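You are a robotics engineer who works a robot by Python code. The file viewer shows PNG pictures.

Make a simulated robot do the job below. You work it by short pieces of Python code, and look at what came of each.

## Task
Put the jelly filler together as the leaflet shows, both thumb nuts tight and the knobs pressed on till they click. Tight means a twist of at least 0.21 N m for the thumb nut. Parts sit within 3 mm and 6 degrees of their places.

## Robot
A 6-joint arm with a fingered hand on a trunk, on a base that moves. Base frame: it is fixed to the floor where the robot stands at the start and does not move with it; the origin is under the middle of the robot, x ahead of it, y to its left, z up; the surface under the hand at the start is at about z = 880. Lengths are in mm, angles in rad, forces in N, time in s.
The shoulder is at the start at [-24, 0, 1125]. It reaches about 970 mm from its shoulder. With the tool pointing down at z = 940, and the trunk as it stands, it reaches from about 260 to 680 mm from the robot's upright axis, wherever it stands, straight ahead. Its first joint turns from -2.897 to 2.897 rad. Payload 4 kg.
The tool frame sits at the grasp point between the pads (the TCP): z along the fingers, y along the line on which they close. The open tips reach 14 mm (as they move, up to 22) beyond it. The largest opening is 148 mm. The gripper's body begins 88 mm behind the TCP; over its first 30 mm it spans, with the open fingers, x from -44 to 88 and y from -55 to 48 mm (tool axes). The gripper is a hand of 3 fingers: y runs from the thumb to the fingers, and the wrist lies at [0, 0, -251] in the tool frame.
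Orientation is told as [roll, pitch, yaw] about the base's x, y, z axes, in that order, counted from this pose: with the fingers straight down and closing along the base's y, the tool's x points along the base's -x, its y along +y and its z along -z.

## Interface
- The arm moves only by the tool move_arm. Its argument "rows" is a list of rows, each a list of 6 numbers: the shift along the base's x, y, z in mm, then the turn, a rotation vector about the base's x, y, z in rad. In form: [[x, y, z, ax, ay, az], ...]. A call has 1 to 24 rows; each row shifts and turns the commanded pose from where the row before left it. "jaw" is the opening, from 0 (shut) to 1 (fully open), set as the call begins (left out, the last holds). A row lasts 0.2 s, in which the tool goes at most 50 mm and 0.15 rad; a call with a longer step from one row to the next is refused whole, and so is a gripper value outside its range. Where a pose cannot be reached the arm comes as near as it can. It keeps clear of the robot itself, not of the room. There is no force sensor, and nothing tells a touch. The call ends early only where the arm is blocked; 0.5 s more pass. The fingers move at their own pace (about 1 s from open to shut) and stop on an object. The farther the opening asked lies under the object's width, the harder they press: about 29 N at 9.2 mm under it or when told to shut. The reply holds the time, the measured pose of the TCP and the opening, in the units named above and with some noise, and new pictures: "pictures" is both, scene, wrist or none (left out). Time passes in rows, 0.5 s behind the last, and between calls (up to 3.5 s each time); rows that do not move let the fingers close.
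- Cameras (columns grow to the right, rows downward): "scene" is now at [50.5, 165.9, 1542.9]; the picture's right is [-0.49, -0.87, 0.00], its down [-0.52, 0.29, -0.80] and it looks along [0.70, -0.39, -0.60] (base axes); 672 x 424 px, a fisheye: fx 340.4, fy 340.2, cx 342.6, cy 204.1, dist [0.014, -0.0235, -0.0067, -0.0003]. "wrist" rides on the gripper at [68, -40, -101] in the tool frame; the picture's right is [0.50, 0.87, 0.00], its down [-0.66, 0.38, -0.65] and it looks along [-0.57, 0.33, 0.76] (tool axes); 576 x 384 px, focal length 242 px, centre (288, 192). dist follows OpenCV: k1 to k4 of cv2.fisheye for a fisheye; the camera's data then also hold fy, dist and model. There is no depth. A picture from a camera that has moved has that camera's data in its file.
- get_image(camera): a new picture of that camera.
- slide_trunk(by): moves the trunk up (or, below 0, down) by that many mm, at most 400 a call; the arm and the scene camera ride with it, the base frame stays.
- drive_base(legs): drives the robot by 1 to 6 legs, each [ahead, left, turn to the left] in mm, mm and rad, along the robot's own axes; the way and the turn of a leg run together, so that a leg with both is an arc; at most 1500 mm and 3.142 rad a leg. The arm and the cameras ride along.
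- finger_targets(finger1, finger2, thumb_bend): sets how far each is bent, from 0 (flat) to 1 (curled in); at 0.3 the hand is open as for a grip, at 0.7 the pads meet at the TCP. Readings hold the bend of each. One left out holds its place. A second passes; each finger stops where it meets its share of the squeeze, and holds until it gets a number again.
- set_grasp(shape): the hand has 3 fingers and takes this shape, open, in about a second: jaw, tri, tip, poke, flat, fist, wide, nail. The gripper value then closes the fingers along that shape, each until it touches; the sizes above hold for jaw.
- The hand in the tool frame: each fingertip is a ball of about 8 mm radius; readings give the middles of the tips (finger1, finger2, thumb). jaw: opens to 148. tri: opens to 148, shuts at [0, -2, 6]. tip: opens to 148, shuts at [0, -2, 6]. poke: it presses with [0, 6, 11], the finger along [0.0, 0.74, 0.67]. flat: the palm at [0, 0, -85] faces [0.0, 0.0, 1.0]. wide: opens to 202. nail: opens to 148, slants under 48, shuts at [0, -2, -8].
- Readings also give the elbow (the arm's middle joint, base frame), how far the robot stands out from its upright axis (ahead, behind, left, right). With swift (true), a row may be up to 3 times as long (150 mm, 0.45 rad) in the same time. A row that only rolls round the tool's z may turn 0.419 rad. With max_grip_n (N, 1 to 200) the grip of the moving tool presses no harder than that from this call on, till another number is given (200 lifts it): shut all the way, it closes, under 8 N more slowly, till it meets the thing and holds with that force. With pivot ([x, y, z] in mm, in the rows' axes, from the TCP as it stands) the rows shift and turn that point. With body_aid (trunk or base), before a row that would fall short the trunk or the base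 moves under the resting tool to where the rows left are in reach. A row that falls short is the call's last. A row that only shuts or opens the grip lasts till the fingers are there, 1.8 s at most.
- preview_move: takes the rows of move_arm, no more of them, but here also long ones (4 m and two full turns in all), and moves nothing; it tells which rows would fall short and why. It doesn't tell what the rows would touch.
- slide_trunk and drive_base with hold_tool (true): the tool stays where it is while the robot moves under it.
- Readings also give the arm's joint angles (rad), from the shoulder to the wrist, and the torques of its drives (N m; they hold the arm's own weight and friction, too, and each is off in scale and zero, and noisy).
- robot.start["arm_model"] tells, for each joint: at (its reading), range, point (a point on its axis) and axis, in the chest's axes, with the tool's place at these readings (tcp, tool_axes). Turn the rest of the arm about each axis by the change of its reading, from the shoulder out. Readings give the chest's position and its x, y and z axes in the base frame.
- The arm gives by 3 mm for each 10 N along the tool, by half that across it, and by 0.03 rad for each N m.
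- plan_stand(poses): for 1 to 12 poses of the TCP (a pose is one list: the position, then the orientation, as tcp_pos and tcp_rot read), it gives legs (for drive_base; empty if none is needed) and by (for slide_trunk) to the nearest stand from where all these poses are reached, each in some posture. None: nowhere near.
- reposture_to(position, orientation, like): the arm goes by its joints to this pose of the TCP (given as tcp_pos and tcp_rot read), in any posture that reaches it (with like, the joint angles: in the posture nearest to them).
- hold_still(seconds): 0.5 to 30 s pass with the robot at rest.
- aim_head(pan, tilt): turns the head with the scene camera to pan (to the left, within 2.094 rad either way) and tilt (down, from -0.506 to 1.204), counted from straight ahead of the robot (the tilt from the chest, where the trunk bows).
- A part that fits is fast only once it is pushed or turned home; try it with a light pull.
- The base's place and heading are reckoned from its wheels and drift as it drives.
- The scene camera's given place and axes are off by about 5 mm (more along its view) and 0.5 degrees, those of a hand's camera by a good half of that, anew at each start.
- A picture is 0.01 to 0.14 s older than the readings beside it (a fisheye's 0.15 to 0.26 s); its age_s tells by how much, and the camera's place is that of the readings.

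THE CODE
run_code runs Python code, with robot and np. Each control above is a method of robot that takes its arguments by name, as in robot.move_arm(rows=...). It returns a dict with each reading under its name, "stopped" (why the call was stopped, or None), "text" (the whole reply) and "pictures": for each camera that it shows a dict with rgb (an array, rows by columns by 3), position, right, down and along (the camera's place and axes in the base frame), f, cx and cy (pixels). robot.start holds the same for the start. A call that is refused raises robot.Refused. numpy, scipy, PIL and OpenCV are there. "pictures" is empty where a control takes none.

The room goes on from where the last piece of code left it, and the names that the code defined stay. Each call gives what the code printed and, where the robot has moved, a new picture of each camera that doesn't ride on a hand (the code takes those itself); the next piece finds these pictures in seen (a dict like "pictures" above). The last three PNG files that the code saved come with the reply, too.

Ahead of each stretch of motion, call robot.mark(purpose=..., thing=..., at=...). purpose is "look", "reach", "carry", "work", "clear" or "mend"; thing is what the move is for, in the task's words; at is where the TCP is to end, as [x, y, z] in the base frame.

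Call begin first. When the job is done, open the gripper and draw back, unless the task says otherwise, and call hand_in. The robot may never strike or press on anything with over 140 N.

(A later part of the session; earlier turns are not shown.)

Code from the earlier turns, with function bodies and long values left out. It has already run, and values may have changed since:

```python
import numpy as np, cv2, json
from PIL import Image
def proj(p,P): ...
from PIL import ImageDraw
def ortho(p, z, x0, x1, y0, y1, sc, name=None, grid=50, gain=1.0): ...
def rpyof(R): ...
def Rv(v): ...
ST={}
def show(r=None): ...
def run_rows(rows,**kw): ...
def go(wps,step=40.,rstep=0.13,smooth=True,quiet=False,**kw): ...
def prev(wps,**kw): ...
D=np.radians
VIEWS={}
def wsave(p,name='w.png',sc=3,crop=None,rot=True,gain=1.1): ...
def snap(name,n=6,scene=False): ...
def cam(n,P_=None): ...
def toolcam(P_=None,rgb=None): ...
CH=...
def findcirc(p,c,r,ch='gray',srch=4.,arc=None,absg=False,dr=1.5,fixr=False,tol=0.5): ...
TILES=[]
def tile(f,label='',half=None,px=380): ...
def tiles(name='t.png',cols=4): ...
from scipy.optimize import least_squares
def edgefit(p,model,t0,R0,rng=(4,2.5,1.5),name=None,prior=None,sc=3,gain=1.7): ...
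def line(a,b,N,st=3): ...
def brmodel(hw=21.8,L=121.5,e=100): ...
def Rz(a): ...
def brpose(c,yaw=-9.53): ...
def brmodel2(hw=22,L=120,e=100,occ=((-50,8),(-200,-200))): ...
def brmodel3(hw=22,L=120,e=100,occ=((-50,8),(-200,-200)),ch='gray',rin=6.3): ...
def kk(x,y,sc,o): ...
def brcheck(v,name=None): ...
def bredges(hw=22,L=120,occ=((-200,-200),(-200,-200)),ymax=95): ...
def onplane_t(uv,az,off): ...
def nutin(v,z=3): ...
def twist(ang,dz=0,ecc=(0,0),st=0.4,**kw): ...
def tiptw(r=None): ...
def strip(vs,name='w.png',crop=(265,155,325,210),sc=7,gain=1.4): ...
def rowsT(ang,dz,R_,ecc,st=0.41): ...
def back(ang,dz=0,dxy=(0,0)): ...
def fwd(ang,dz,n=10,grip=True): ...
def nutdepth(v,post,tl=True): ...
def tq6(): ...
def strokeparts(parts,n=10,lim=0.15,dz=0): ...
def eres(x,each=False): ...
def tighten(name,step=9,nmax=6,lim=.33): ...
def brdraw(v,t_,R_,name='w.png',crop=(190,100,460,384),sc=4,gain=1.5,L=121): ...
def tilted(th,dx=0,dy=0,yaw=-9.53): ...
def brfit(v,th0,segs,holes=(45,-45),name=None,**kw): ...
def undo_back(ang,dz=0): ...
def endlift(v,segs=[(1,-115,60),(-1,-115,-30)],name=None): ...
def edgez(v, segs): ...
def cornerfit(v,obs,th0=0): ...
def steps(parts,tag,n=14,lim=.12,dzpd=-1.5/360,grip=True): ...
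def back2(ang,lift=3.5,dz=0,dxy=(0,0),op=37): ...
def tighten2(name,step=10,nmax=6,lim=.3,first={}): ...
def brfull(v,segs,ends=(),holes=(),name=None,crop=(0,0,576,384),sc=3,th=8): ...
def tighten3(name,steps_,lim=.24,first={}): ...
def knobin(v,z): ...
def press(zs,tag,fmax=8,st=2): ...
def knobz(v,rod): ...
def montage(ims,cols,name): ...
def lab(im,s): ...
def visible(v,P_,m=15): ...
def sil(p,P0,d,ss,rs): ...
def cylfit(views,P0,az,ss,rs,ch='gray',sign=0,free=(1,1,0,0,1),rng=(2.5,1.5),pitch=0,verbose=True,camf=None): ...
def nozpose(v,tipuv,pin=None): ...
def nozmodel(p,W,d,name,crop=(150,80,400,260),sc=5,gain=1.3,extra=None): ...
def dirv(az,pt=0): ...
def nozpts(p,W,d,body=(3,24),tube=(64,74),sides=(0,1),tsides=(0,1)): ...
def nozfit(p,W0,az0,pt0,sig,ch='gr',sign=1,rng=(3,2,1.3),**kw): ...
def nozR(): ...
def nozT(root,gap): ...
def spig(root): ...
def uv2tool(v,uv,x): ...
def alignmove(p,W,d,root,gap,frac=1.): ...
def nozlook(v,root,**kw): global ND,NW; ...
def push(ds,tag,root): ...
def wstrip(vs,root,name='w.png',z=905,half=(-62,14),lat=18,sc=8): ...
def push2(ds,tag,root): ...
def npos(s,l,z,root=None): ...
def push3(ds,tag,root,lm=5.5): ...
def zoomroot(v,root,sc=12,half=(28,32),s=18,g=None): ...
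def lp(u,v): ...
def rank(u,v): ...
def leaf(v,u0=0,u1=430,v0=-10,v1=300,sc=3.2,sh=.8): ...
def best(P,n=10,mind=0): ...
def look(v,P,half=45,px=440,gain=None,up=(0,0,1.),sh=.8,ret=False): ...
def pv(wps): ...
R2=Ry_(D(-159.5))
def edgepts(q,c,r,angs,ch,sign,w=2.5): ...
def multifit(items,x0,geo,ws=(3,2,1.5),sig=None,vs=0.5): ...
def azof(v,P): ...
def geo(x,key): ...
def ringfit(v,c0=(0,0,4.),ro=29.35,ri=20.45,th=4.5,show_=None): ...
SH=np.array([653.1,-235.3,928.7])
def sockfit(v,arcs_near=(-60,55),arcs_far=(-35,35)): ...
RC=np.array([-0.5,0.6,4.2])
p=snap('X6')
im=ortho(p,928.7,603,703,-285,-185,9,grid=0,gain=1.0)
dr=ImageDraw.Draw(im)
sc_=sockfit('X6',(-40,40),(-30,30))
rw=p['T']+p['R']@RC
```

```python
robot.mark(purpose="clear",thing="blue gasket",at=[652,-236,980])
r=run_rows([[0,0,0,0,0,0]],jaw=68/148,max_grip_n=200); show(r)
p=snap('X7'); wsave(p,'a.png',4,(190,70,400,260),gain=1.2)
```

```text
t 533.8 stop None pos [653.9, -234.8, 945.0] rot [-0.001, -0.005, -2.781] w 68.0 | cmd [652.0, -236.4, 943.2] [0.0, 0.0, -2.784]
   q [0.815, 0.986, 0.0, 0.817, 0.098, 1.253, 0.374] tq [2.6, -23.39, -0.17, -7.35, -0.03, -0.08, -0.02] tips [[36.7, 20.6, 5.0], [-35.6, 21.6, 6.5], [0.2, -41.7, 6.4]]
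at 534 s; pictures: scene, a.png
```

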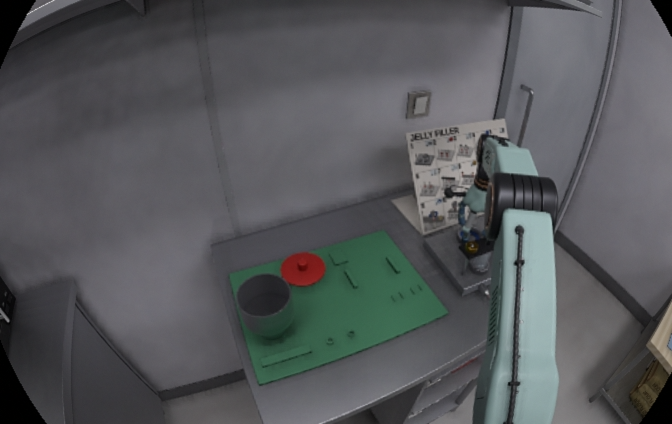

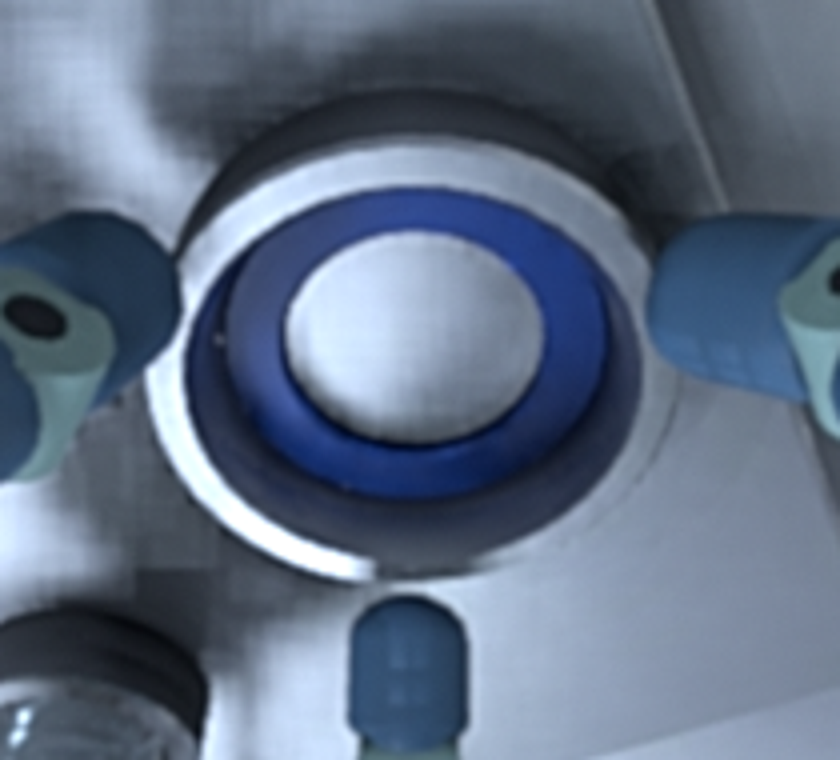

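```python
def arc(r,z,angs,ch,sg):
    a=D(np.array(angs,float)); u=np.stack([np.cos(a),np.sin(a),0*a],1); return (r*u+[0,0,z],u,ch,sg)
a0=azof('X7',SH)
m=[arc(29.35,0,a0+np.r_[-90:91:5],'bl2',1),arc(20.45,0,a0+180+np.r_[-70:71:5],'bl2',-1),arc(20.45,-4.3,a0+np.r_[-55:56:5],'gray',1)]
c,R,e,n=edgefit(p,m,np.array([653,-235.3,915.]),np.eye(3),rng=(5,3,1.5),name='w.png',prior=np.array([5,5,9,.2,.2,.001]),sc=6,gain=1.3); print(c.round(2),R[:,2].round(3),e,n)
montage([look(v,[672,350.5,955],half=100) for v in ['Q2','F2','Q1','F1','L4','J4']],3,'a.png')
montage([look(v,[798,213.4,902],half=75) for v in ['Q2','Q1','R3','F2','P2','J4']],3,'b.png')
```

```text
[ 653.  -235.8  914.4] [-0.  0.  1.] 0.3133902262214387 88
at 534 s; pictures: w.png, a.png, b.png
```

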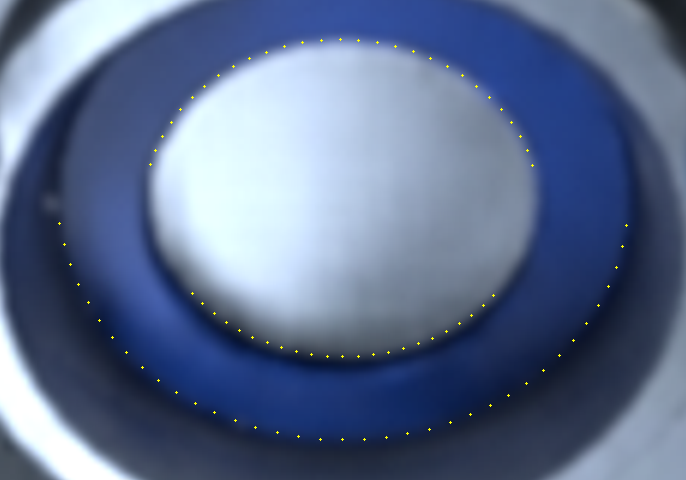

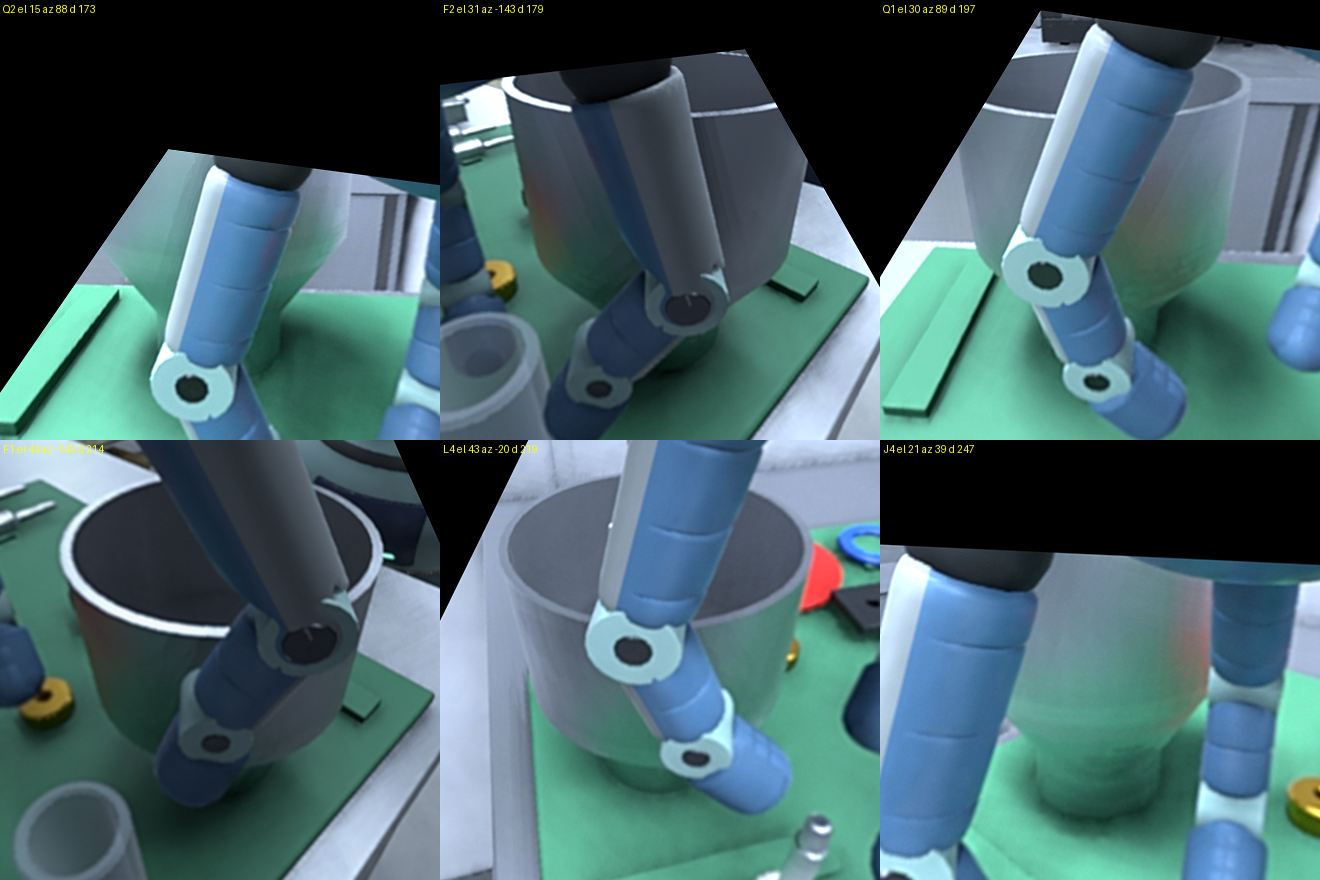

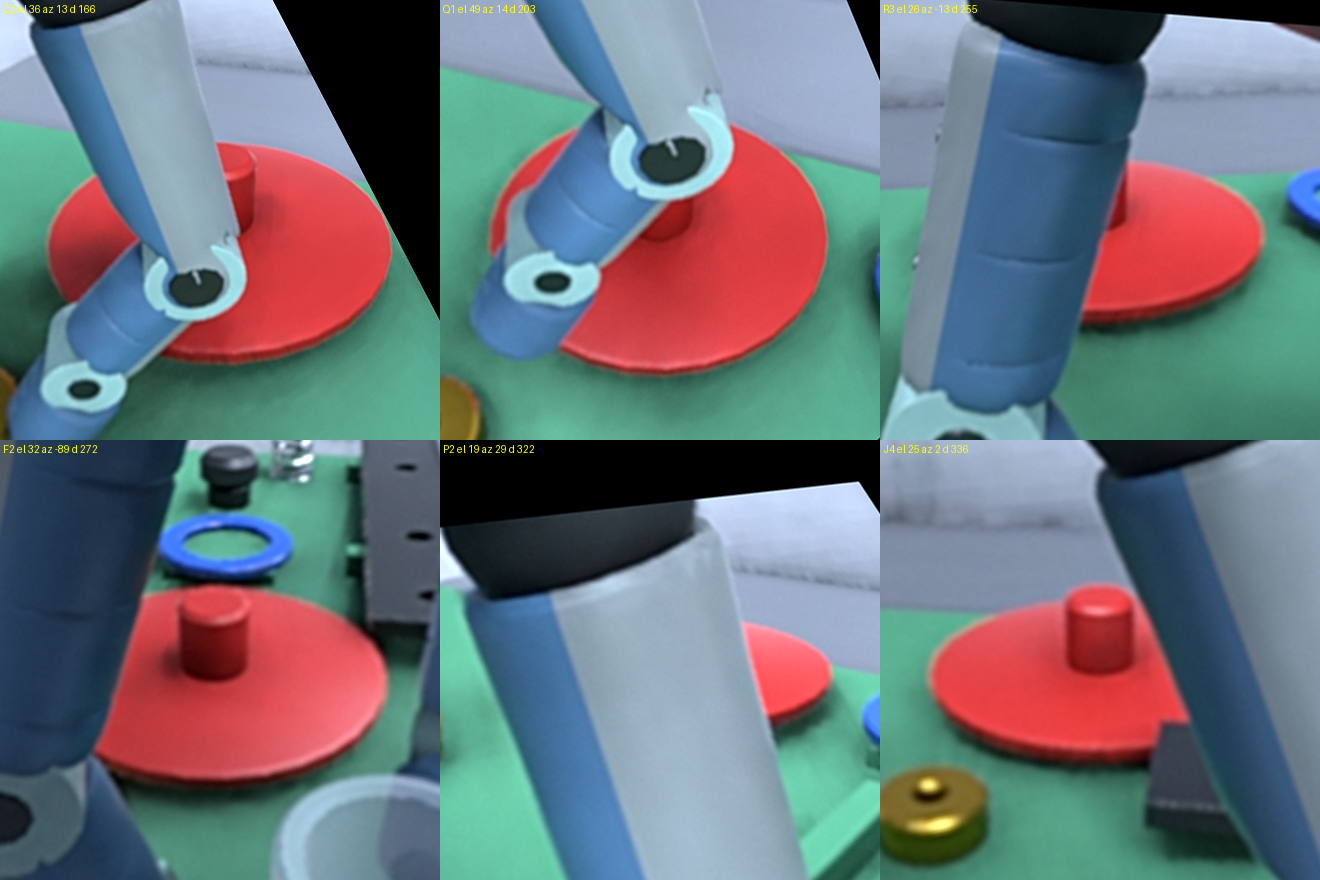

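```python
ws=sorted([(round(VIEWS[k]['w']),k) for k in VIEWS if 'w' in VIEWS[k] and VIEWS[k]['w']>64]); print(ws)
def fingerplane(v,sc=4):
    t=toolcam(rgb=VIEWS[v]['rgb'])
    rr,zz=np.meshgrid(np.arange(0,110,1/sc),np.arange(-100,25,1/sc)); P=np.stack([0*rr+10.5,-rr,zz],-1); uv=proj(t,P).astype(np.float32)
    im=Image.fromarray(np.clip(cv2.remap(np.asarray(t['rgb'],np.float32),uv[...,0],uv[...,1],cv2.INTER_CUBIC)*1.3,0,255).astype(np.uint8)); d_=ImageDraw.Draw(im,'RGBA')
    for r_ in range(0,110,10): d_.line([(r_*sc,0),(r_*sc,im.height)],fill=(255,255,0,60)); d_.text((r_*sc+2,2),str(r_),fill=(255,255,0))
    for z_ in range(-100,25,10): d_.line([(0,(z_+100)*sc),(im.width,(z_+100)*sc)],fill=(255,255,0,60)); d_.text((2,(z_+100)*sc+2),str(z_),fill=(255,255,0))
    d_.text((200,20),'%s w %.0f'%(v,VIEWS[v]['w']),fill=(255,0,0)); return im
montage([fingerplane(v) for v in ['X4','X1',ws[-1][1]]],3,'a.png')
```

```text
[(68, 'T2'), (68, 'X2'), (68, 'X7'), (75, 'T1'), (76, 'X1'), (77, 'N12'), (79, 'N4'), (84, 'N1')]
at 534 s; pictures: a.png
```

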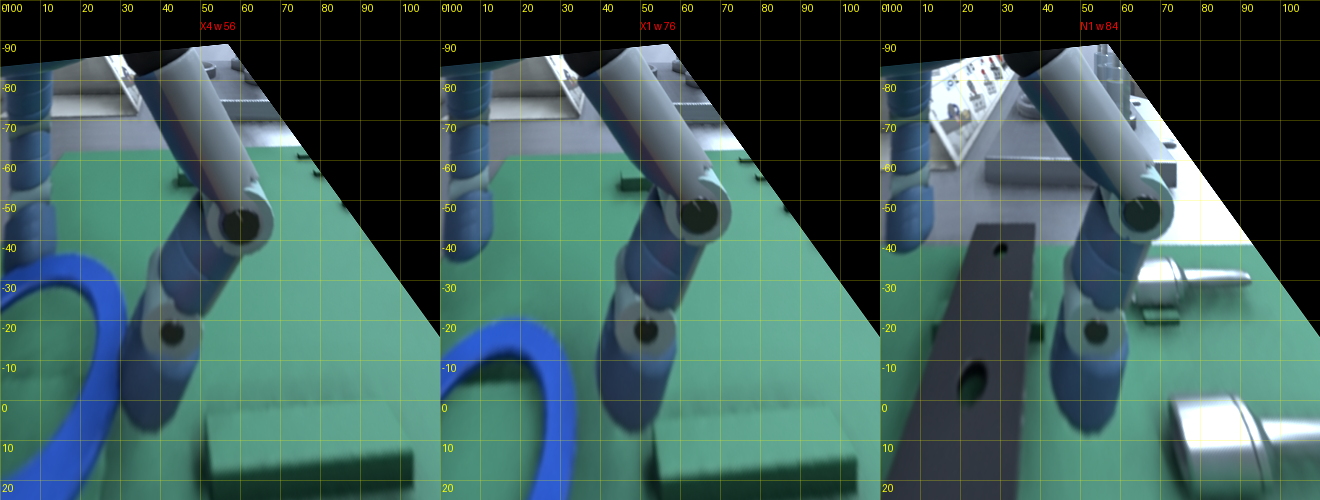

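```python
HC=np.array([672,350.5,1019.])
robot.mark(purpose="reach",thing="hopper",at=[672,350.5,1005])
go([(np.array([657,-230,990.]),R2,25),(np.array([690,-100,1035.]),R2),(np.array([685,150,1060.]),R2),(np.array([671,330,1060.]),R2),(np.array([670.5,350,1046.]),R2,20)],step=45,jaw=136/148)
p=snap('X8'); wsave(p,'a.png',2,gain=1.2)
```

```text
t 538.0 stop None pos [673.2, 350.5, 1046.9] rot [0.001, -0.001, -2.783] w 136.1 | cmd [670.5, 350.0, 1046.0] [0.0, 0.0, -2.784]
   q [-0.195, 0.307, 0.0, 1.691, -0.031, 1.014, 1.426] tq [0.07, -15.33, 0.13, -7.11, 0.01, -0.15, -0.12] tips [[65.8, 37.6, 6.3], [-65.9, 37.5, 5.5], [0.3, -75.4, 6.8]]
at 538 s; pictures: scene, a.png
```

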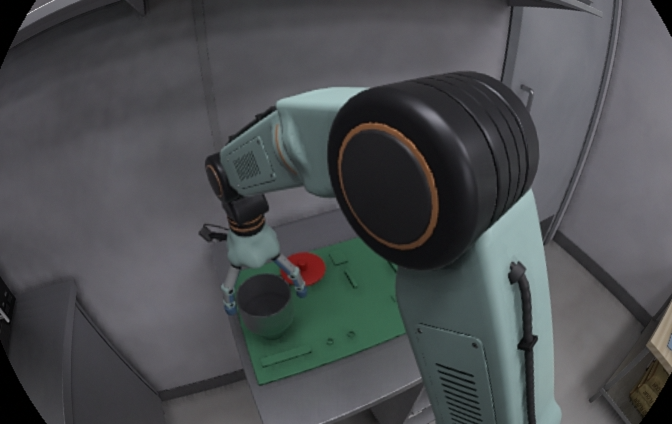

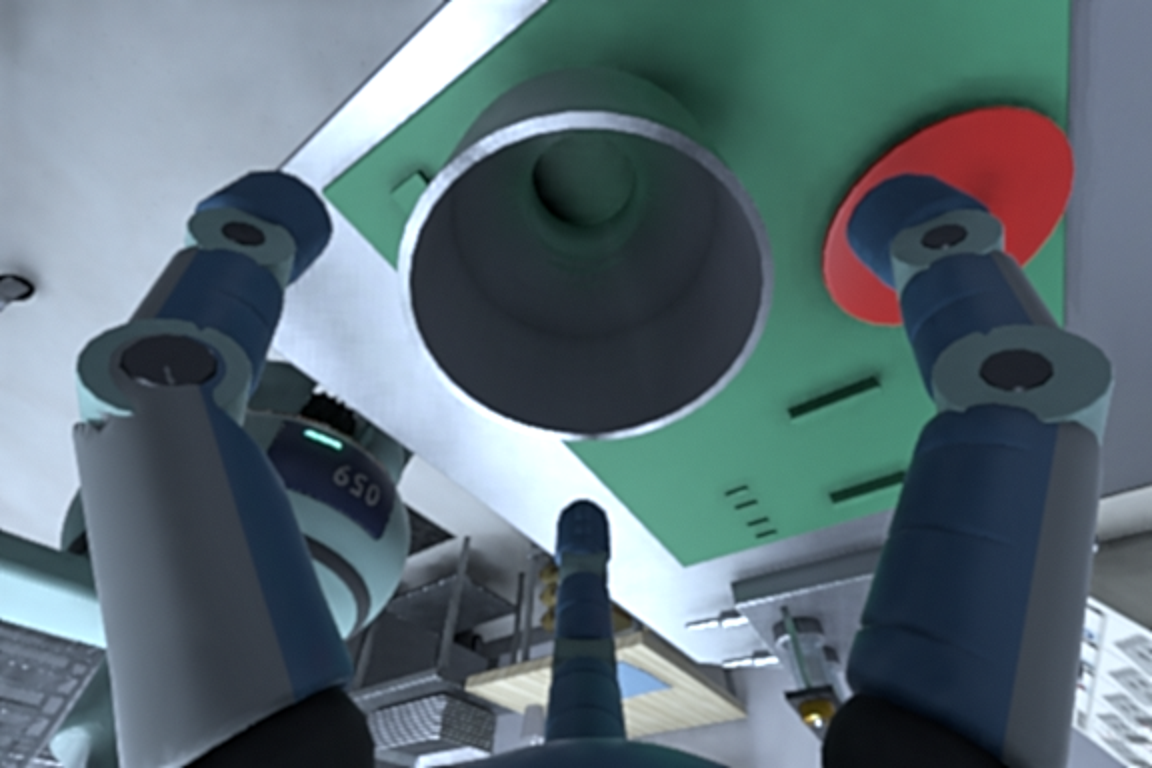

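```python
TILES.clear()
f=findcirc(p,HC,52.5,'dark',srch=4); tile(f,'rim in'); print(f['c'],f['r'],f['frac'])
f2=findcirc(p,[672,350.5,889],26,'green',srch=4,absg=True,dr=3); tile(f2,'neck in'); print(f2['c'],f2['r'],f2['frac'])
a0=azof('X8',HC)
f3=findcirc(p,HC,55.8,'gray',srch=3,arc=[(a0+130,a0+230)],absg=True); tile(f3,'rim out'); print(f3['c'],f3['r'])
tiles()
def geo(x,key): return {'ri':([x[0],x[1],x[2]],x[3]),'ro':([x[0],x[1],x[2]],x[4])}[key]
it=[('X8','ri',np.arange(0,360,6),'dark',1),('X8','ro',a0+180+np.arange(-50,50,5),'gray',1)]
a=azof('F1',HC); it+=[('F1','ri',a+np.arange(60,165,5),'dark',1)]
a=azof('L4',HC); it+=[('L4','ri',a+np.r_[40:140:5,-140:-70:5],'dark',1)]
x=multifit(it,[672,350.5,1019,52.5,55.8],geo)
wsave(p,'a.png',7,(225,20,365,150),gain=2.2)
```

```text
[ 673.5  351.8 1019. ] 52.2281349060946 0.9305555555555556
[675.8 353.  889. ] 27.950367034940836 0.4583333333333333
[ 673.2  351.4 1019. ] 52.57255673017075
x [672.39, 351.61, 1018.87, 52.5, 55.89] offs {'F1': [-0.1, -0.1, 0.1], 'L4': [-0.1, 0.3, 0.1], 'X8': [0.7, -0.2, -0.5]}
[('X8', 'ri', 50, 0.18), ('X8', 'ro', 15, 0.16), ('F1', 'ri', 21, 0.15), ('L4', 'ri', 34, 0.15)]
at 538 s; pictures: t.png, a.png
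```

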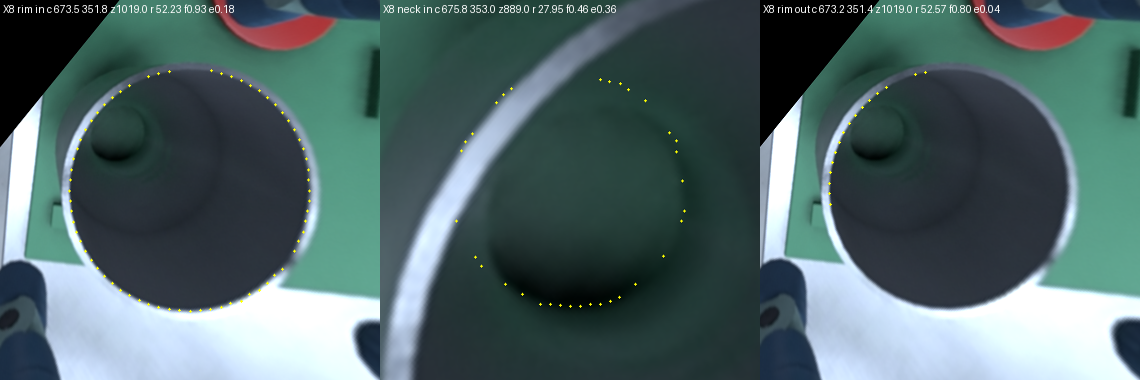

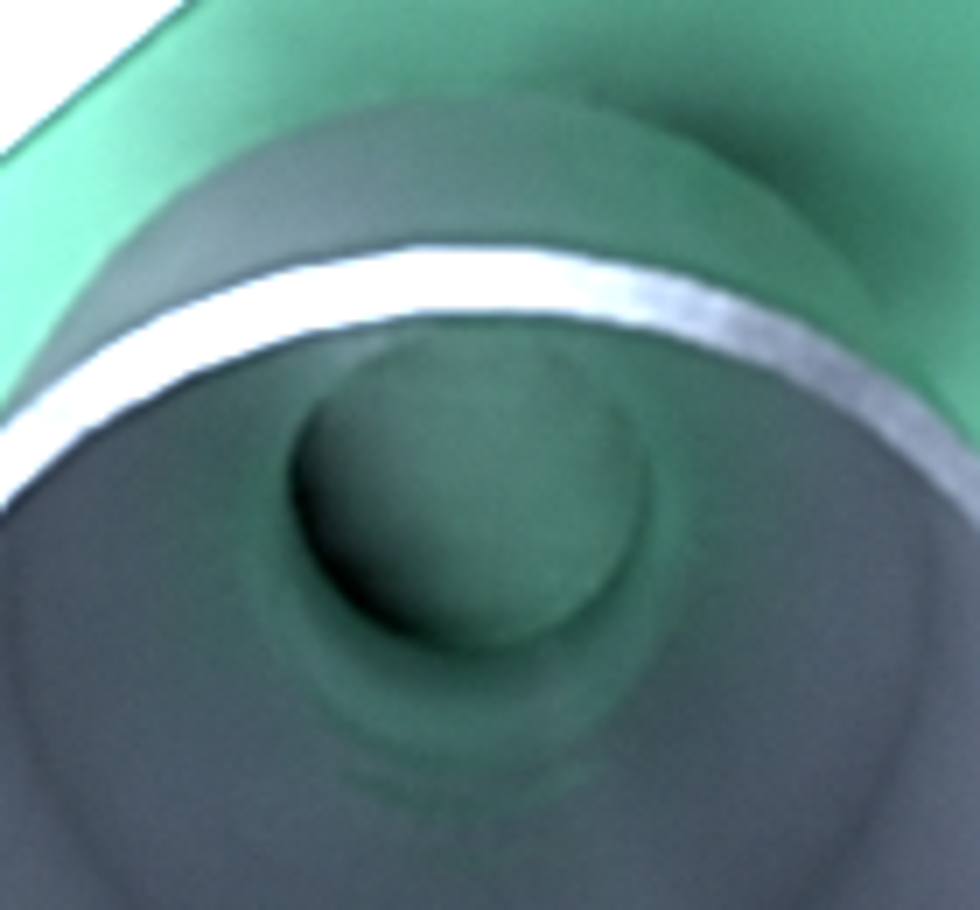

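```python
print(p['T'])
go([(np.array([670.9,350.7,1003.5]),R2,14)])
p=snap('X9'); print(p['T'])
TILES.clear(); f=findcirc(p,HC,52.5,'dark',srch=4); tile(f,'rim in'); print(f['c'],f['r'],f['frac'],f['c']-p['T'])
wsave(p,'a.png',2,gain=1.3); tq0=np.array(ST['r']['joint torques'])
```

```text
[ 673.3  351.2 1047.1]
t 539.2 stop None pos [673.6, 351.2, 1003.8] rot [-0.001, -0.001, -2.783] w 136.1 | cmd [670.9, 350.7, 1003.5] [0.0, 0.0, -2.784]
   q [-0.194, 0.361, 0.0, 1.738, -0.031, 0.911, 1.424] tq [-1.01, -15.77, -0.23, -7.02, -0.05, -0.13, -0.03] tips [[65.8, 37.6, 6.3], [-65.9, 37.5, 5.5], [0.3, -75.4, 6.8]]
[ 673.5  351.5 1004.2]
[ 673.5  352.8 1019. ] 51.866059499879945 0.9583333333333334 [ 0.   1.3 14.8]
at 539 s; pictures: scene, a.png
```

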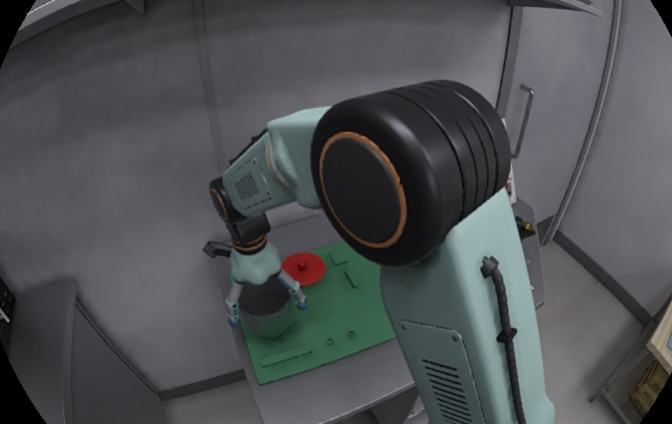

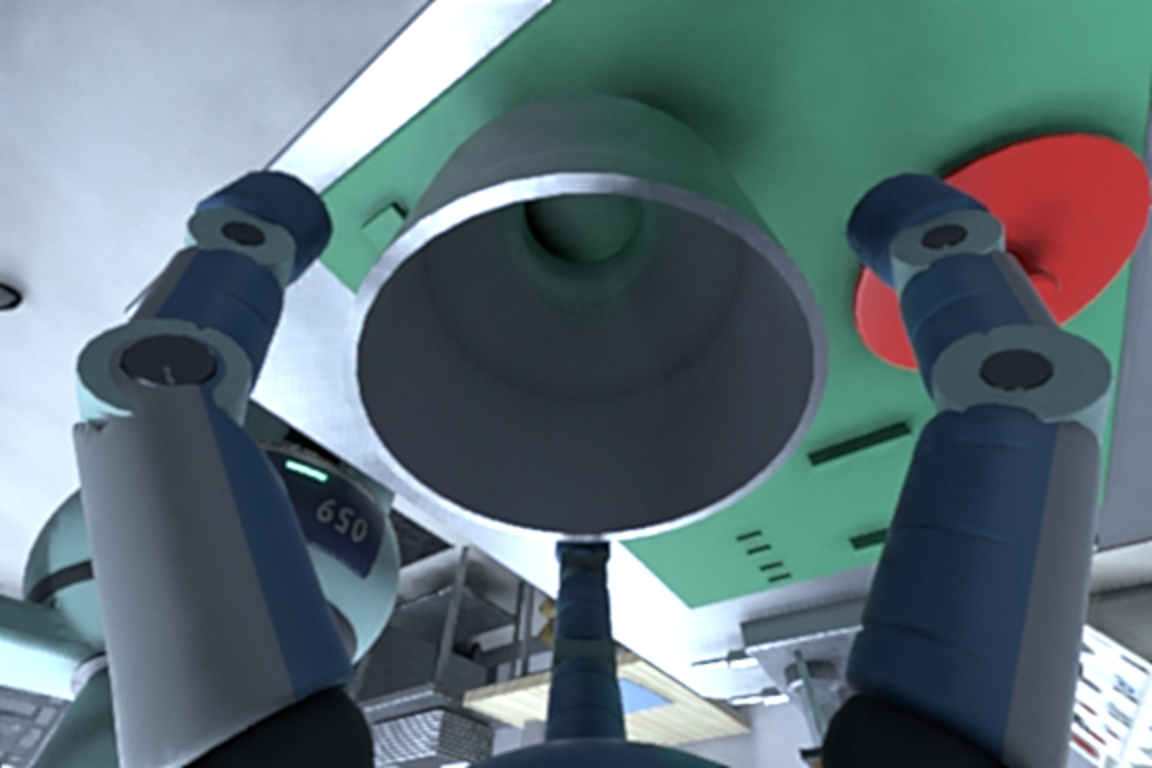

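```python
r=run_rows([[0,0,0,0,0,0]]*3,jaw=101/148,max_grip_n=200); show(r)
p=snap('X10')
robot.mark(purpose="carry",thing="hopper",at=[653,-235,1030])
go([(ST['cp']+[0,0,18],None,6)],smooth=False)
p=snap('X11')
montage([Image.fromarray(np.clip(np.asarray(cam(v)['rgb'],np.float32)*1.5,0,255).astype(np.uint8)).crop((130,20,460,310)).resize((726,638),Image.BICUBIC) for v in('X10','X11')],2,'a.png')
```

```text
t 541.1 stop None pos [673.5, 350.9, 1004.3] rot [0.001, -0.001, -2.783] w 104.9 | cmd [670.9, 350.7, 1003.5] [0.0, 0.0, -2.784]
   q [-0.194, 0.361, 0.0, 1.738, -0.031, 0.911, 1.426] tq [-1.52, -15.51, -0.38, -6.44, 0.13, -0.04, -0.04] tips [[52.2, 28.7, 5.6], [-52.2, 29.5, 5.8], [0.5, -62.3, 8.0]]
t 542.1 stop None pos [672.2, 351.4, 1023.3] rot [-0.001, -0.001, -2.783] w 105.5 | cmd [670.9, 350.7, 1021.5] [0.0, 0.0, -2.784]
   q [-0.195, 0.335, 0.0, 1.723, -0.03, 0.953, 1.426] tq [-0.27, -16.16, -0.32, -7.84, -0.02, 0.01, -0.05] tips [[52.2, 28.7, 5.6], [-52.2, 29.5, 5.8], [0.5, -62.3, 8.0]]
at 542 s; pictures: scene, a.png
```

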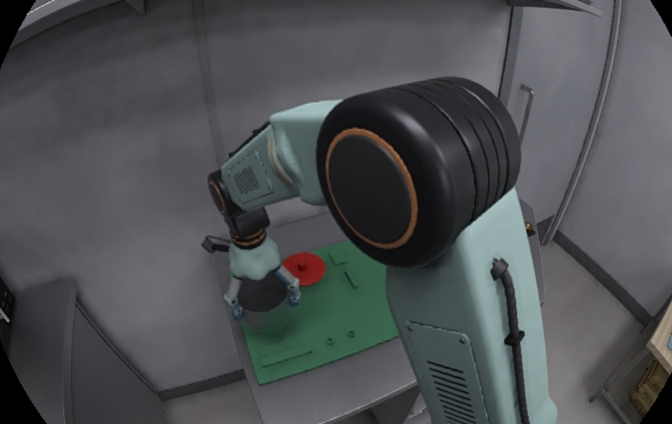

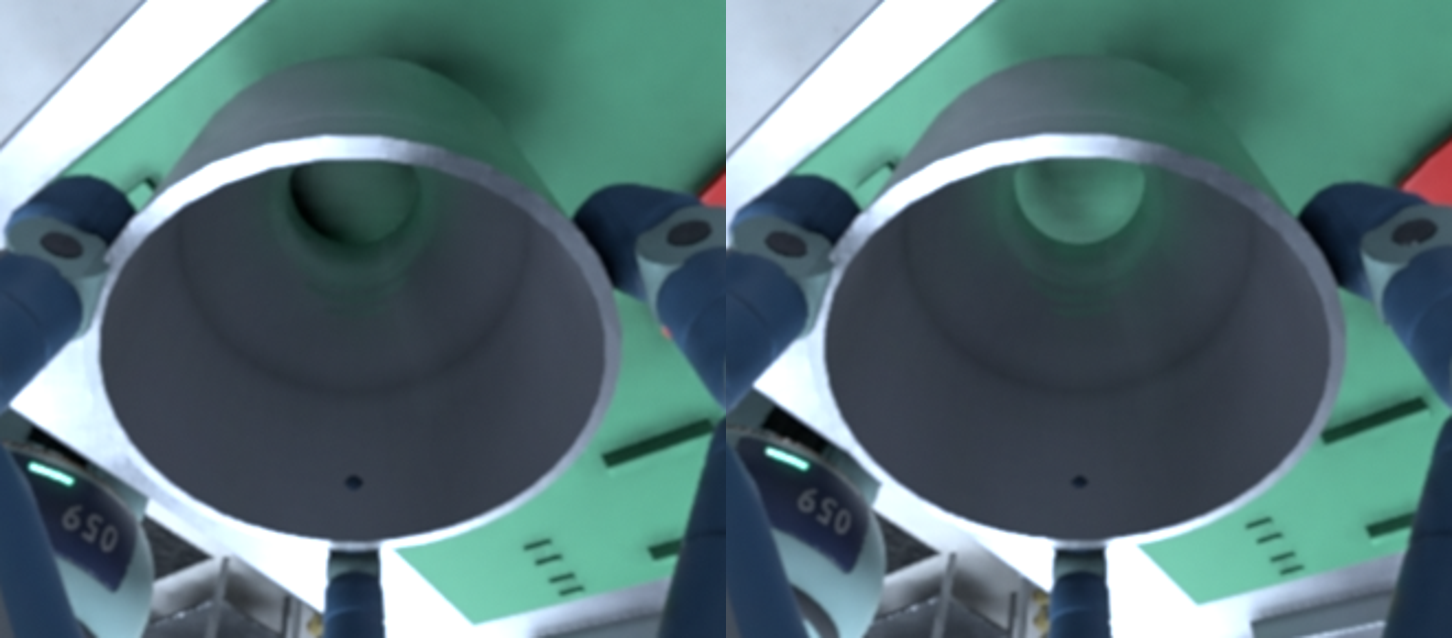

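```python
def hopfit(v,neckch='G',sg=1,verbose=True,rn=None):
    t=toolcam(rgb=VIEWS[v]['rgb']); F=np.diag([1.,-1,-1])
    for k_ in('position','right','down','along'): t[k_]=F@t[k_]
    t['name']=v
    a0=np.degrees(np.arctan2(*(-t['position'][[1,0]])))
    m=[arc(52.5,0,np.arange(0,360,4),'dark',1)]
    c,R,e,n=edgefit(t,m,np.array([0,0,14.]),np.eye(3),rng=(6,3,1.5),prior=np.array([5,5,9,.0001,.0001,.0001]))
    x=np.array([0,0,25.5]); zb=c[2]-130
    for w in(4,2.5,1.5):
        u,U,nn=edgepts(t,[x[0],x[1],zb],x[2],a0+np.arange(-100,101,5.),neckch,sg,w)
        s=least_squares(lambda y:np.r_[((proj(t,np.array([y[0],y[1],zb])+y[2]*u)-U)*nn).sum(1),0 if rn is None else (y[2]-rn)*50],x,loss='soft_l1',f_scale=.3); x=s.x
    rim=F@c; nk=F@np.array([x[0],x[1],zb])
    if verbose: print(v,'rim(tool)',rim.round(2).tolist(),round(e,2),'neck(tool)',nk.round(2).tolist(),'r',x[2].round(2),'rms',np.std(s.fun).round(2),len(u))
    return rim,nk
for v in('X9','X10'): hopfit(v,'G',0)
rim,nk=hopfit('X11')
for v in('X9','X10'):
    q=cam(v); print(v,'vertical in tool',(q['R'].T@[0,0,-1.]).round(4))
```

```text
X9 rim(tool) [-0.43, -0.59, -13.82] 0.2 neck(tool) [-0.53, -0.75, 116.18] r 25.99 rms 0.44 36
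X10 rim(tool) [0.33, -2.22, -13.84] 0.22 neck(tool) [-0.57, -1.06, 116.16] r 25.8 rms 0.45 35
X11 rim(tool) [0.44, -2.48, -13.56] 0.24 neck(tool) [-0.55, -1.35, 116.44] r 26.06 rms 0.14 41
X9 vertical in tool [0. 0. 1.]
X10 vertical in tool [0. 0. 1.]
at 542 s; pictures: none, as the robot has not moved
```

```python
ax_=(nk-rim)/np.linalg.norm(nk-rim); RH=Rv(np.cross(R2@ax_,[0,0,-1.]))@R2
SH=np.array([653.1,-235.35,928.7])
Th=SH+[0,0,8]-RH@nk-[1.5,1.6,1.0]; print(Th,rpyof(RH))
wps=[(np.array([674,335,1055.]),RH,25),(np.array([695,100,1066.]),RH),(np.array([685,-120,1066.]),RH),(Th+[2,14,12],RH,30),(Th,RH,10)]
prev(wps,step=40)
go(wps,step=40)
p=snap('X12'); wsave(p,'a.png',2,gain=1.3)
rim,nk2=hopfit('X12','gray',0)
nw=p['T']+p['R']@nk; print('neck world',nw.round(2),'err',(nw-SH).round(2),'axis',(p['R']@ax_).round(4))
wsave(p,'b.png',9,(240,70,345,165),gain=2.0)
```

```text
[ 652.1 -239.3 1052.1] [-0.   0.  -2.8]
20 every row is in reach
fingertips at the last pose, as now bent (base frame): [[713.0, -247.0, 1048.0], [616.0, -283.0, 1047.0], [632.0, -179.0, 1047.0]]
t 546.7 stop None pos [654.4, -238.0, 1053.7] rot [-0.006, 0.008, -2.783] w 105.5 | cmd [652.1, -239.3, 1052.1] [-0.009, 0.008, -2.784]
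   q [0.836, 0.951, 0.0, 0.572, 0.108, 1.531, 0.377] tq [2.5, -24.8, -0.08, -8.68, -0.09, 0.02, -0.02] tips [[52.2, 27.8, 6.7], [-52.1, 28.3, 5.8], [0.1, -64.0, 7.0]]
X12 rim(tool) [0.69, -2.86, -13.3] 0.27 neck(tool) [-0.03, -1.67, 116.7] r 25.38 rms 0.33 36
neck world [ 653.7 -235.3  937.5] err [0.6 0.1 8.8] axis [ 0. -0. -1.]
at 547 s; pictures: scene, a.png, b.png
```

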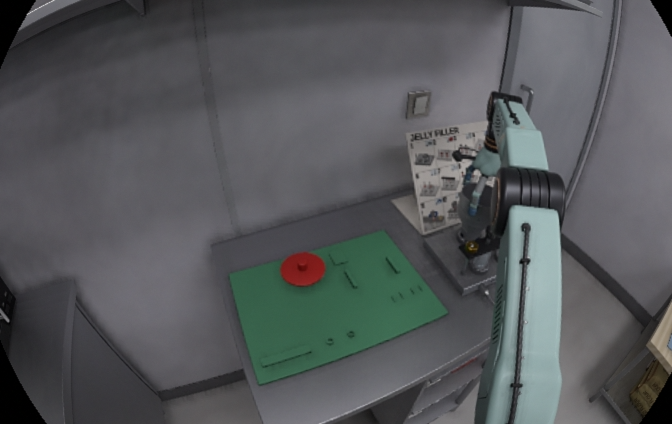

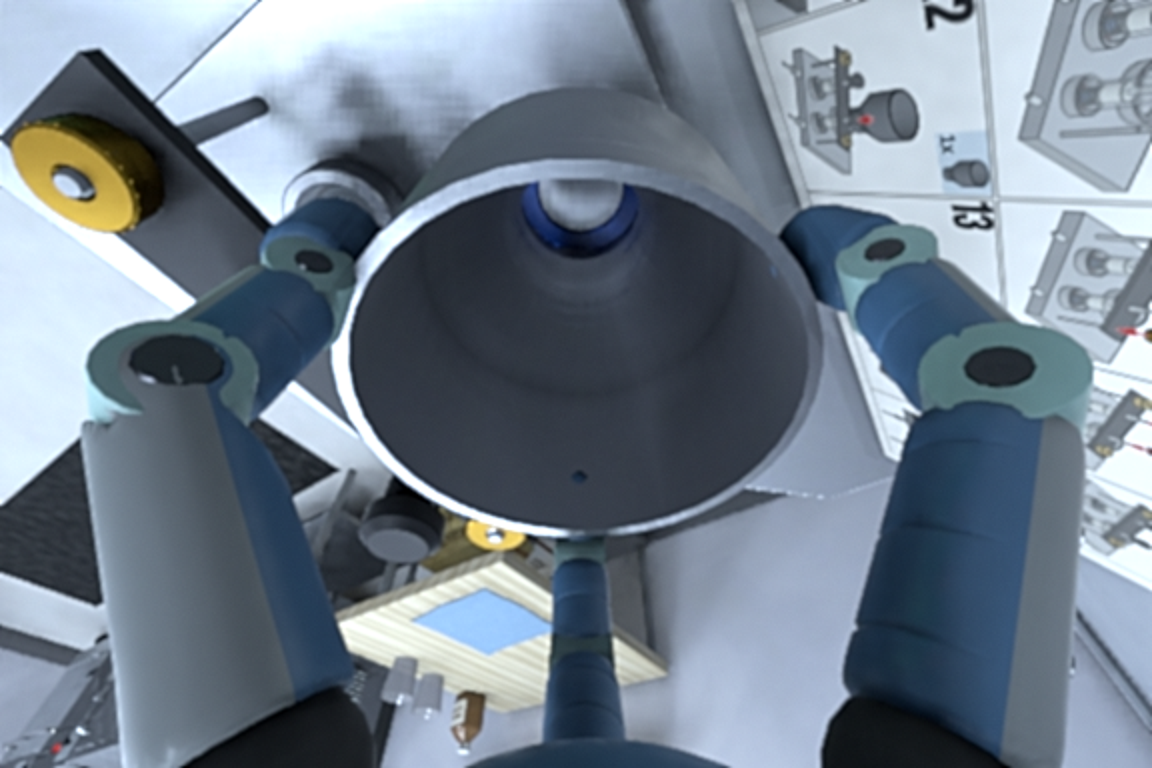

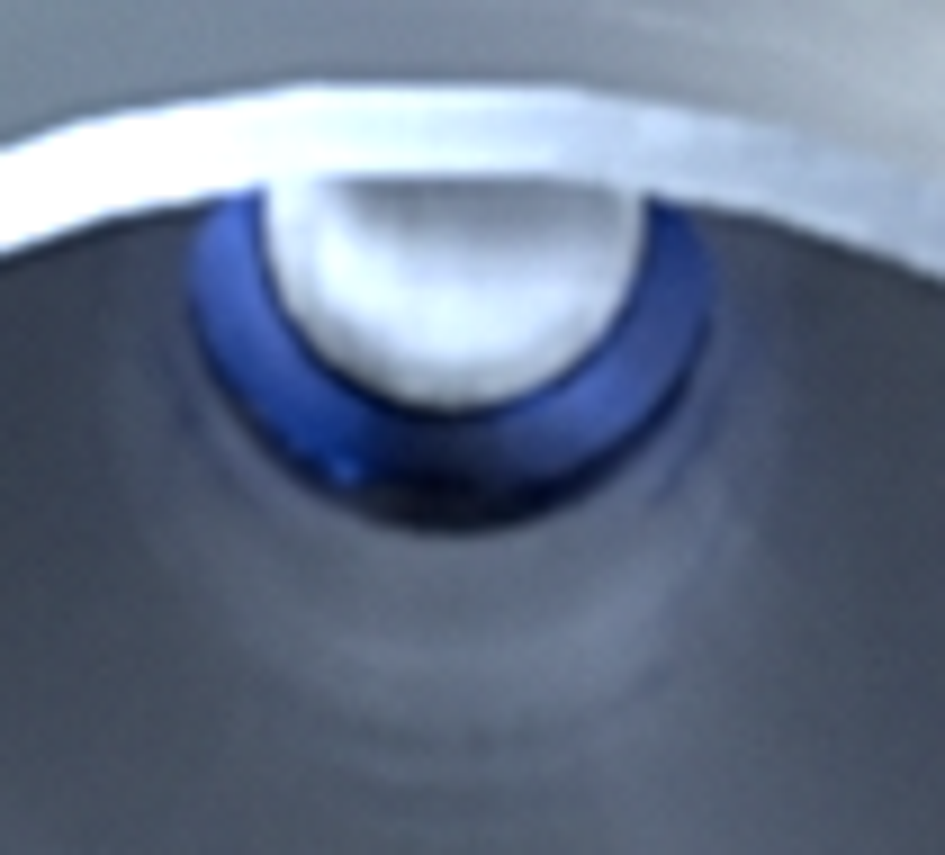

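```python
def gaskfit(v,arcs=(-85,86)):
    q=cam(v); a=azof(v,SH); x=np.array([653,-235.8])
    for w in(3,1.5):
        u,U,nn=edgepts(q,[x[0],x[1],910.1],20.45,a+np.arange(*arcs,5.),'gray',1,w)
        s=least_squares(lambda y:((proj(q,np.array([y[0],y[1],910.1])+20.45*u)-U)*nn).sum(1),x,loss='soft_l1',f_scale=.3); x=s.x
    print(v,'gasket seen at',x.round(2),'rms',np.std(s.fun).round(2),len(u)); return x
g7=gaskfit('X7',(-60,61)); g=gaskfit('X12',(-70,71))
CH['bl3']=lambda a:a[...,2]-a[...,0]
rim,nk3=hopfit('X12','gray',0,rn=26)
for k_ in(nk,nk2,nk3): print(((p['T']+p['R']@k_)[:2]-(g+SH[:2]-g7)).round(2))
```

```text
X7 gasket seen at [ 653.4 -236.4] rms 0.31 25
X12 gasket seen at [ 652.8 -236.1] rms 0.12 29
X12 rim(tool) [0.69, -2.86, -13.3] 0.27 neck(tool) [0.59, -2.16, 116.7] r 26.0 rms 0.38 35
[ 1.1 -0.2]
[1.5 0.3]
[1.9 1. ]
at 547 s; pictures: none, as the robot has not moved
```

```python
c0=ST['cp'].copy()
go([(c0+[-1.3,-.2,-4],None,4),(c0+[-1.3,-.2,-15],None,3)],smooth=False)
p=snap('X13'); rim,nk2=hopfit('X13','gray',0,rn=26); g=gaskfit('X13',(-70,71))
nw=p['T']+p['R']@nk2; print('T',p['T'].round(1),'lag',(p['T']-ST['cp']).round(1),'neck',nw.round(1))
wsave(p,'b.png',9,(240,70,345,165),gain=2.0)
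```

```text
t 548.1 stop None pos [652.9, -240.4, 1038.8] rot [-0.006, 0.006, -2.785] w 105.4 | cmd [650.8, -239.5, 1037.1] [-0.009, 0.008, -2.784]
   q [0.836, 0.944, 0.0, 0.63, 0.108, 1.482, 0.372] tq [2.24, -25.05, -0.03, -8.15, -0.02, -0.11, -0.06] tips [[52.2, 27.8, 6.7], [-52.1, 28.3, 5.8], [0.1, -64.0, 7.0]]
X13 rim(tool) [0.67, -2.94, -13.23] 0.27 neck(tool) [0.46, -2.19, 116.77] r 26.0 rms 0.28 36
X13 gasket seen at [ 653.3 -237.2] rms 0.23 29
T [ 653.5 -239.2 1039.4] lag [2.7 0.3 2.3] neck [ 653.6 -236.   922.6]
at 548 s; pictures: scene, b.png
```

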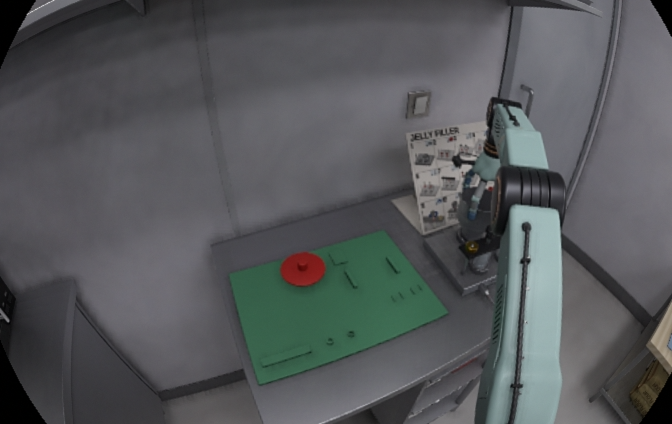

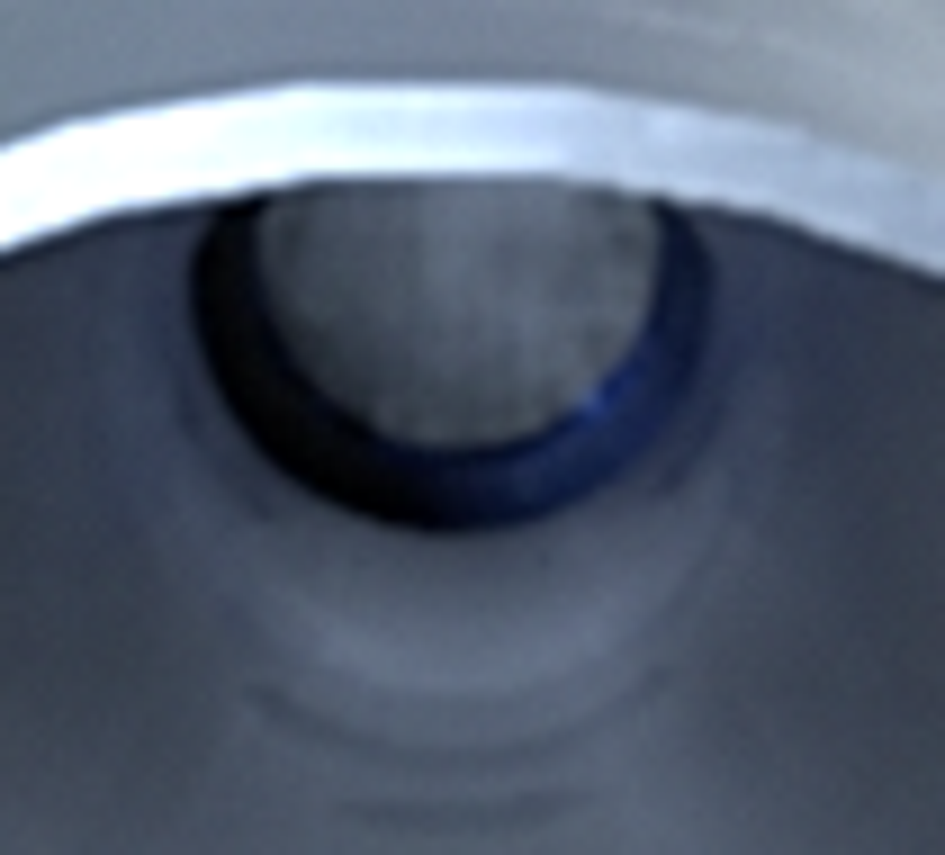

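```python
for i,z in enumerate([1027.5,1024.5]):
    go([(np.r_[ST['cp'][:2],z],None,3)],smooth=False,quiet=True); r=ST['r']; p=snap('X14_%d'%i,n=4)
    rim,nk2=hopfit('X14_%d'%i,'gray',0,rn=26,verbose=False)
    print('cmd',z,'T',p['T'].round(1),'lag',(p['T']-ST['cp']).round(1),'rim tool',rim.round(1),'rim world',(p['T']+p['R']@rim).round(1),'tq',r['joint torques'])
wsave(p,'b.png',9,(240,70,345,165),gain=2.5)
```

```text
cmd 1027.5 T [ 653.8 -238.8 1032.8] lag [3.  0.7 5.3] rim tool [  0.8  -2.9 -13.7] rim world [ 653.5 -235.9 1046.5] tq [1.95, -20.28, -0.12, -6.43, -0.31, 0.18, -0.04]
cmd 1024.5 T [ 653.9 -238.6 1032.4] lag [3.1 0.9 7.9] rim tool [  0.8  -2.9 -14. ] rim world [ 653.6 -235.7 1046.5] tq [1.7, -16.66, -0.41, -4.05, -0.2, 0.25, -0.08]
at 550 s; pictures: scene, b.png
```

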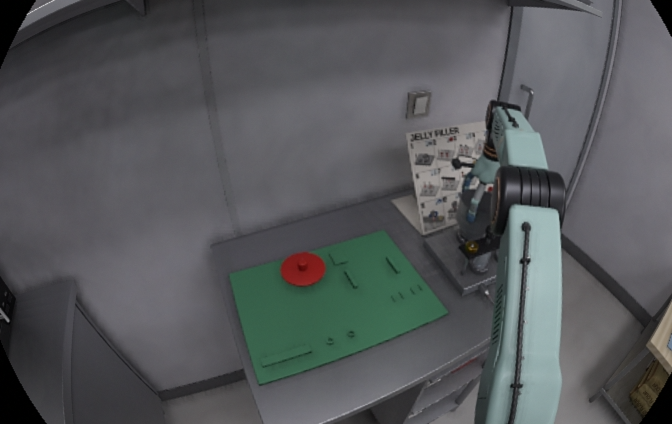

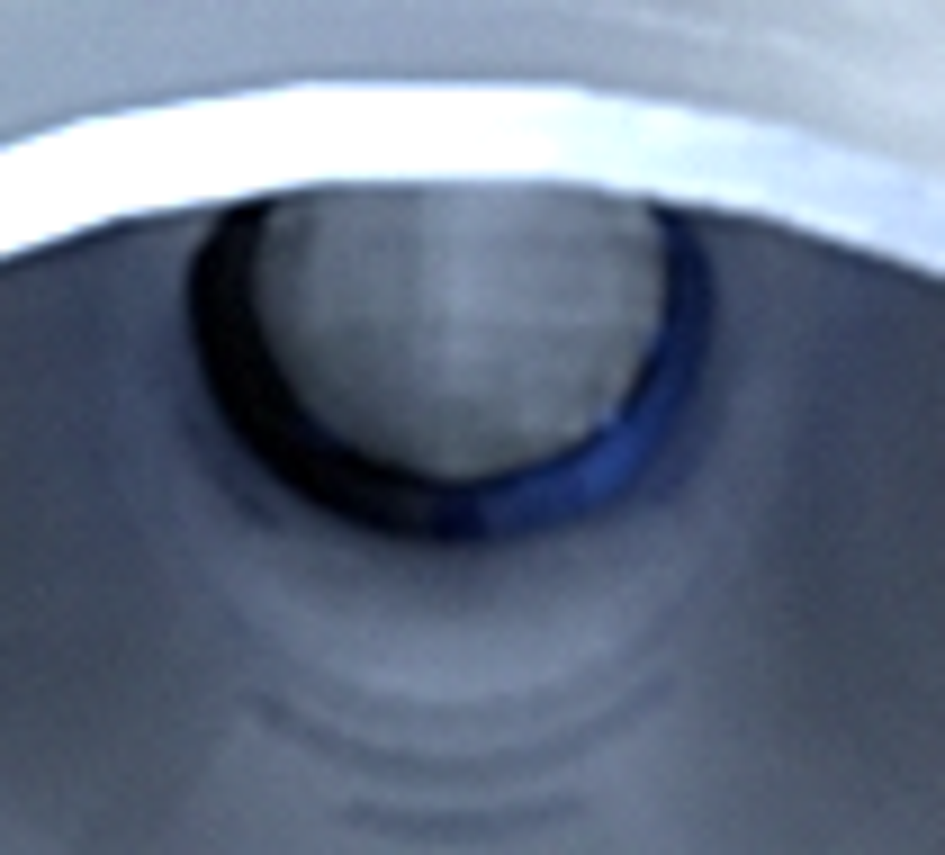

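```python
robot.mark(purpose="clear",thing="hopper",at=[653,-236,1075])
r=run_rows([[0,0,5.5,0,0,0],[0,0,0,0,0,0]],jaw=134/148); show(r)
go([(np.array([651,-237,1074.]),R2,16)])
p=snap('X15'); wsave(p,'a.png',2,gain=1.3)
m=[arc(52.5,0,np.arange(0,360,4),'dark',1)]
c,R,e,n=edgefit(p,m,np.array([653,-235.5,1045.]),np.eye(3),rng=(6,3,1.5),prior=np.array([5,5,9,.1,.1,.0001]),name='b.png',gain=1.2); print('rim',c.round(2),R[:,2].round(4),e,n)
c2,R_,e,n=edgefit(p,m,np.array([653,-235.5,1045.]),np.eye(3),rng=(6,3,1.5),prior=np.array([5,5,9,.0001,.0001,.0001])); print('rim level',c2.round(2),e,n)
g=gaskfit('X15',(-100,101))
```

```text
t 550.5 stop None pos [652.7, -238.1, 1030.7] rot [-0.007, 0.009, -2.783] w 125.1 | cmd [650.8, -239.5, 1030.0] [-0.009, 0.008, -2.784]
   q [0.834, 0.944, 0.0, 0.653, 0.108, 1.459, 0.372] tq [2.38, -23.29, -0.64, -7.24, -0.03, -0.18, -0.1] tips [[63.3, 35.9, 5.9], [-63.1, 35.3, 6.0], [-0.3, -75.8, 6.6]]
t 551.6 stop None pos [652.5, -236.4, 1074.3] rot [0.001, 0.0, -2.784] w 134.1 | cmd [651.0, -237.0, 1074.0] [0.0, 0.0, -2.784]
   q [0.836, 0.944, 0.0, 0.525, 0.099, 1.581, 0.384] tq [2.13, -23.24, 0.1, -7.35, 0.05, 0.0, -0.06] tips [[64.9, 38.2, 5.4], [-65.3, 36.6, 6.2], [-0.3, -75.8, 6.6]]
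rim [ 652.1 -235.8 1045.6] [-0. -0.  1.] 0.15033968546017212 77
rim level [ 652.  -235.8 1045.4] 0.17386151077467507 77
X15 gasket seen at [ 652.2 -236.8] rms 0.21 41
at 552 s; pictures: scene, a.png, b.png
```

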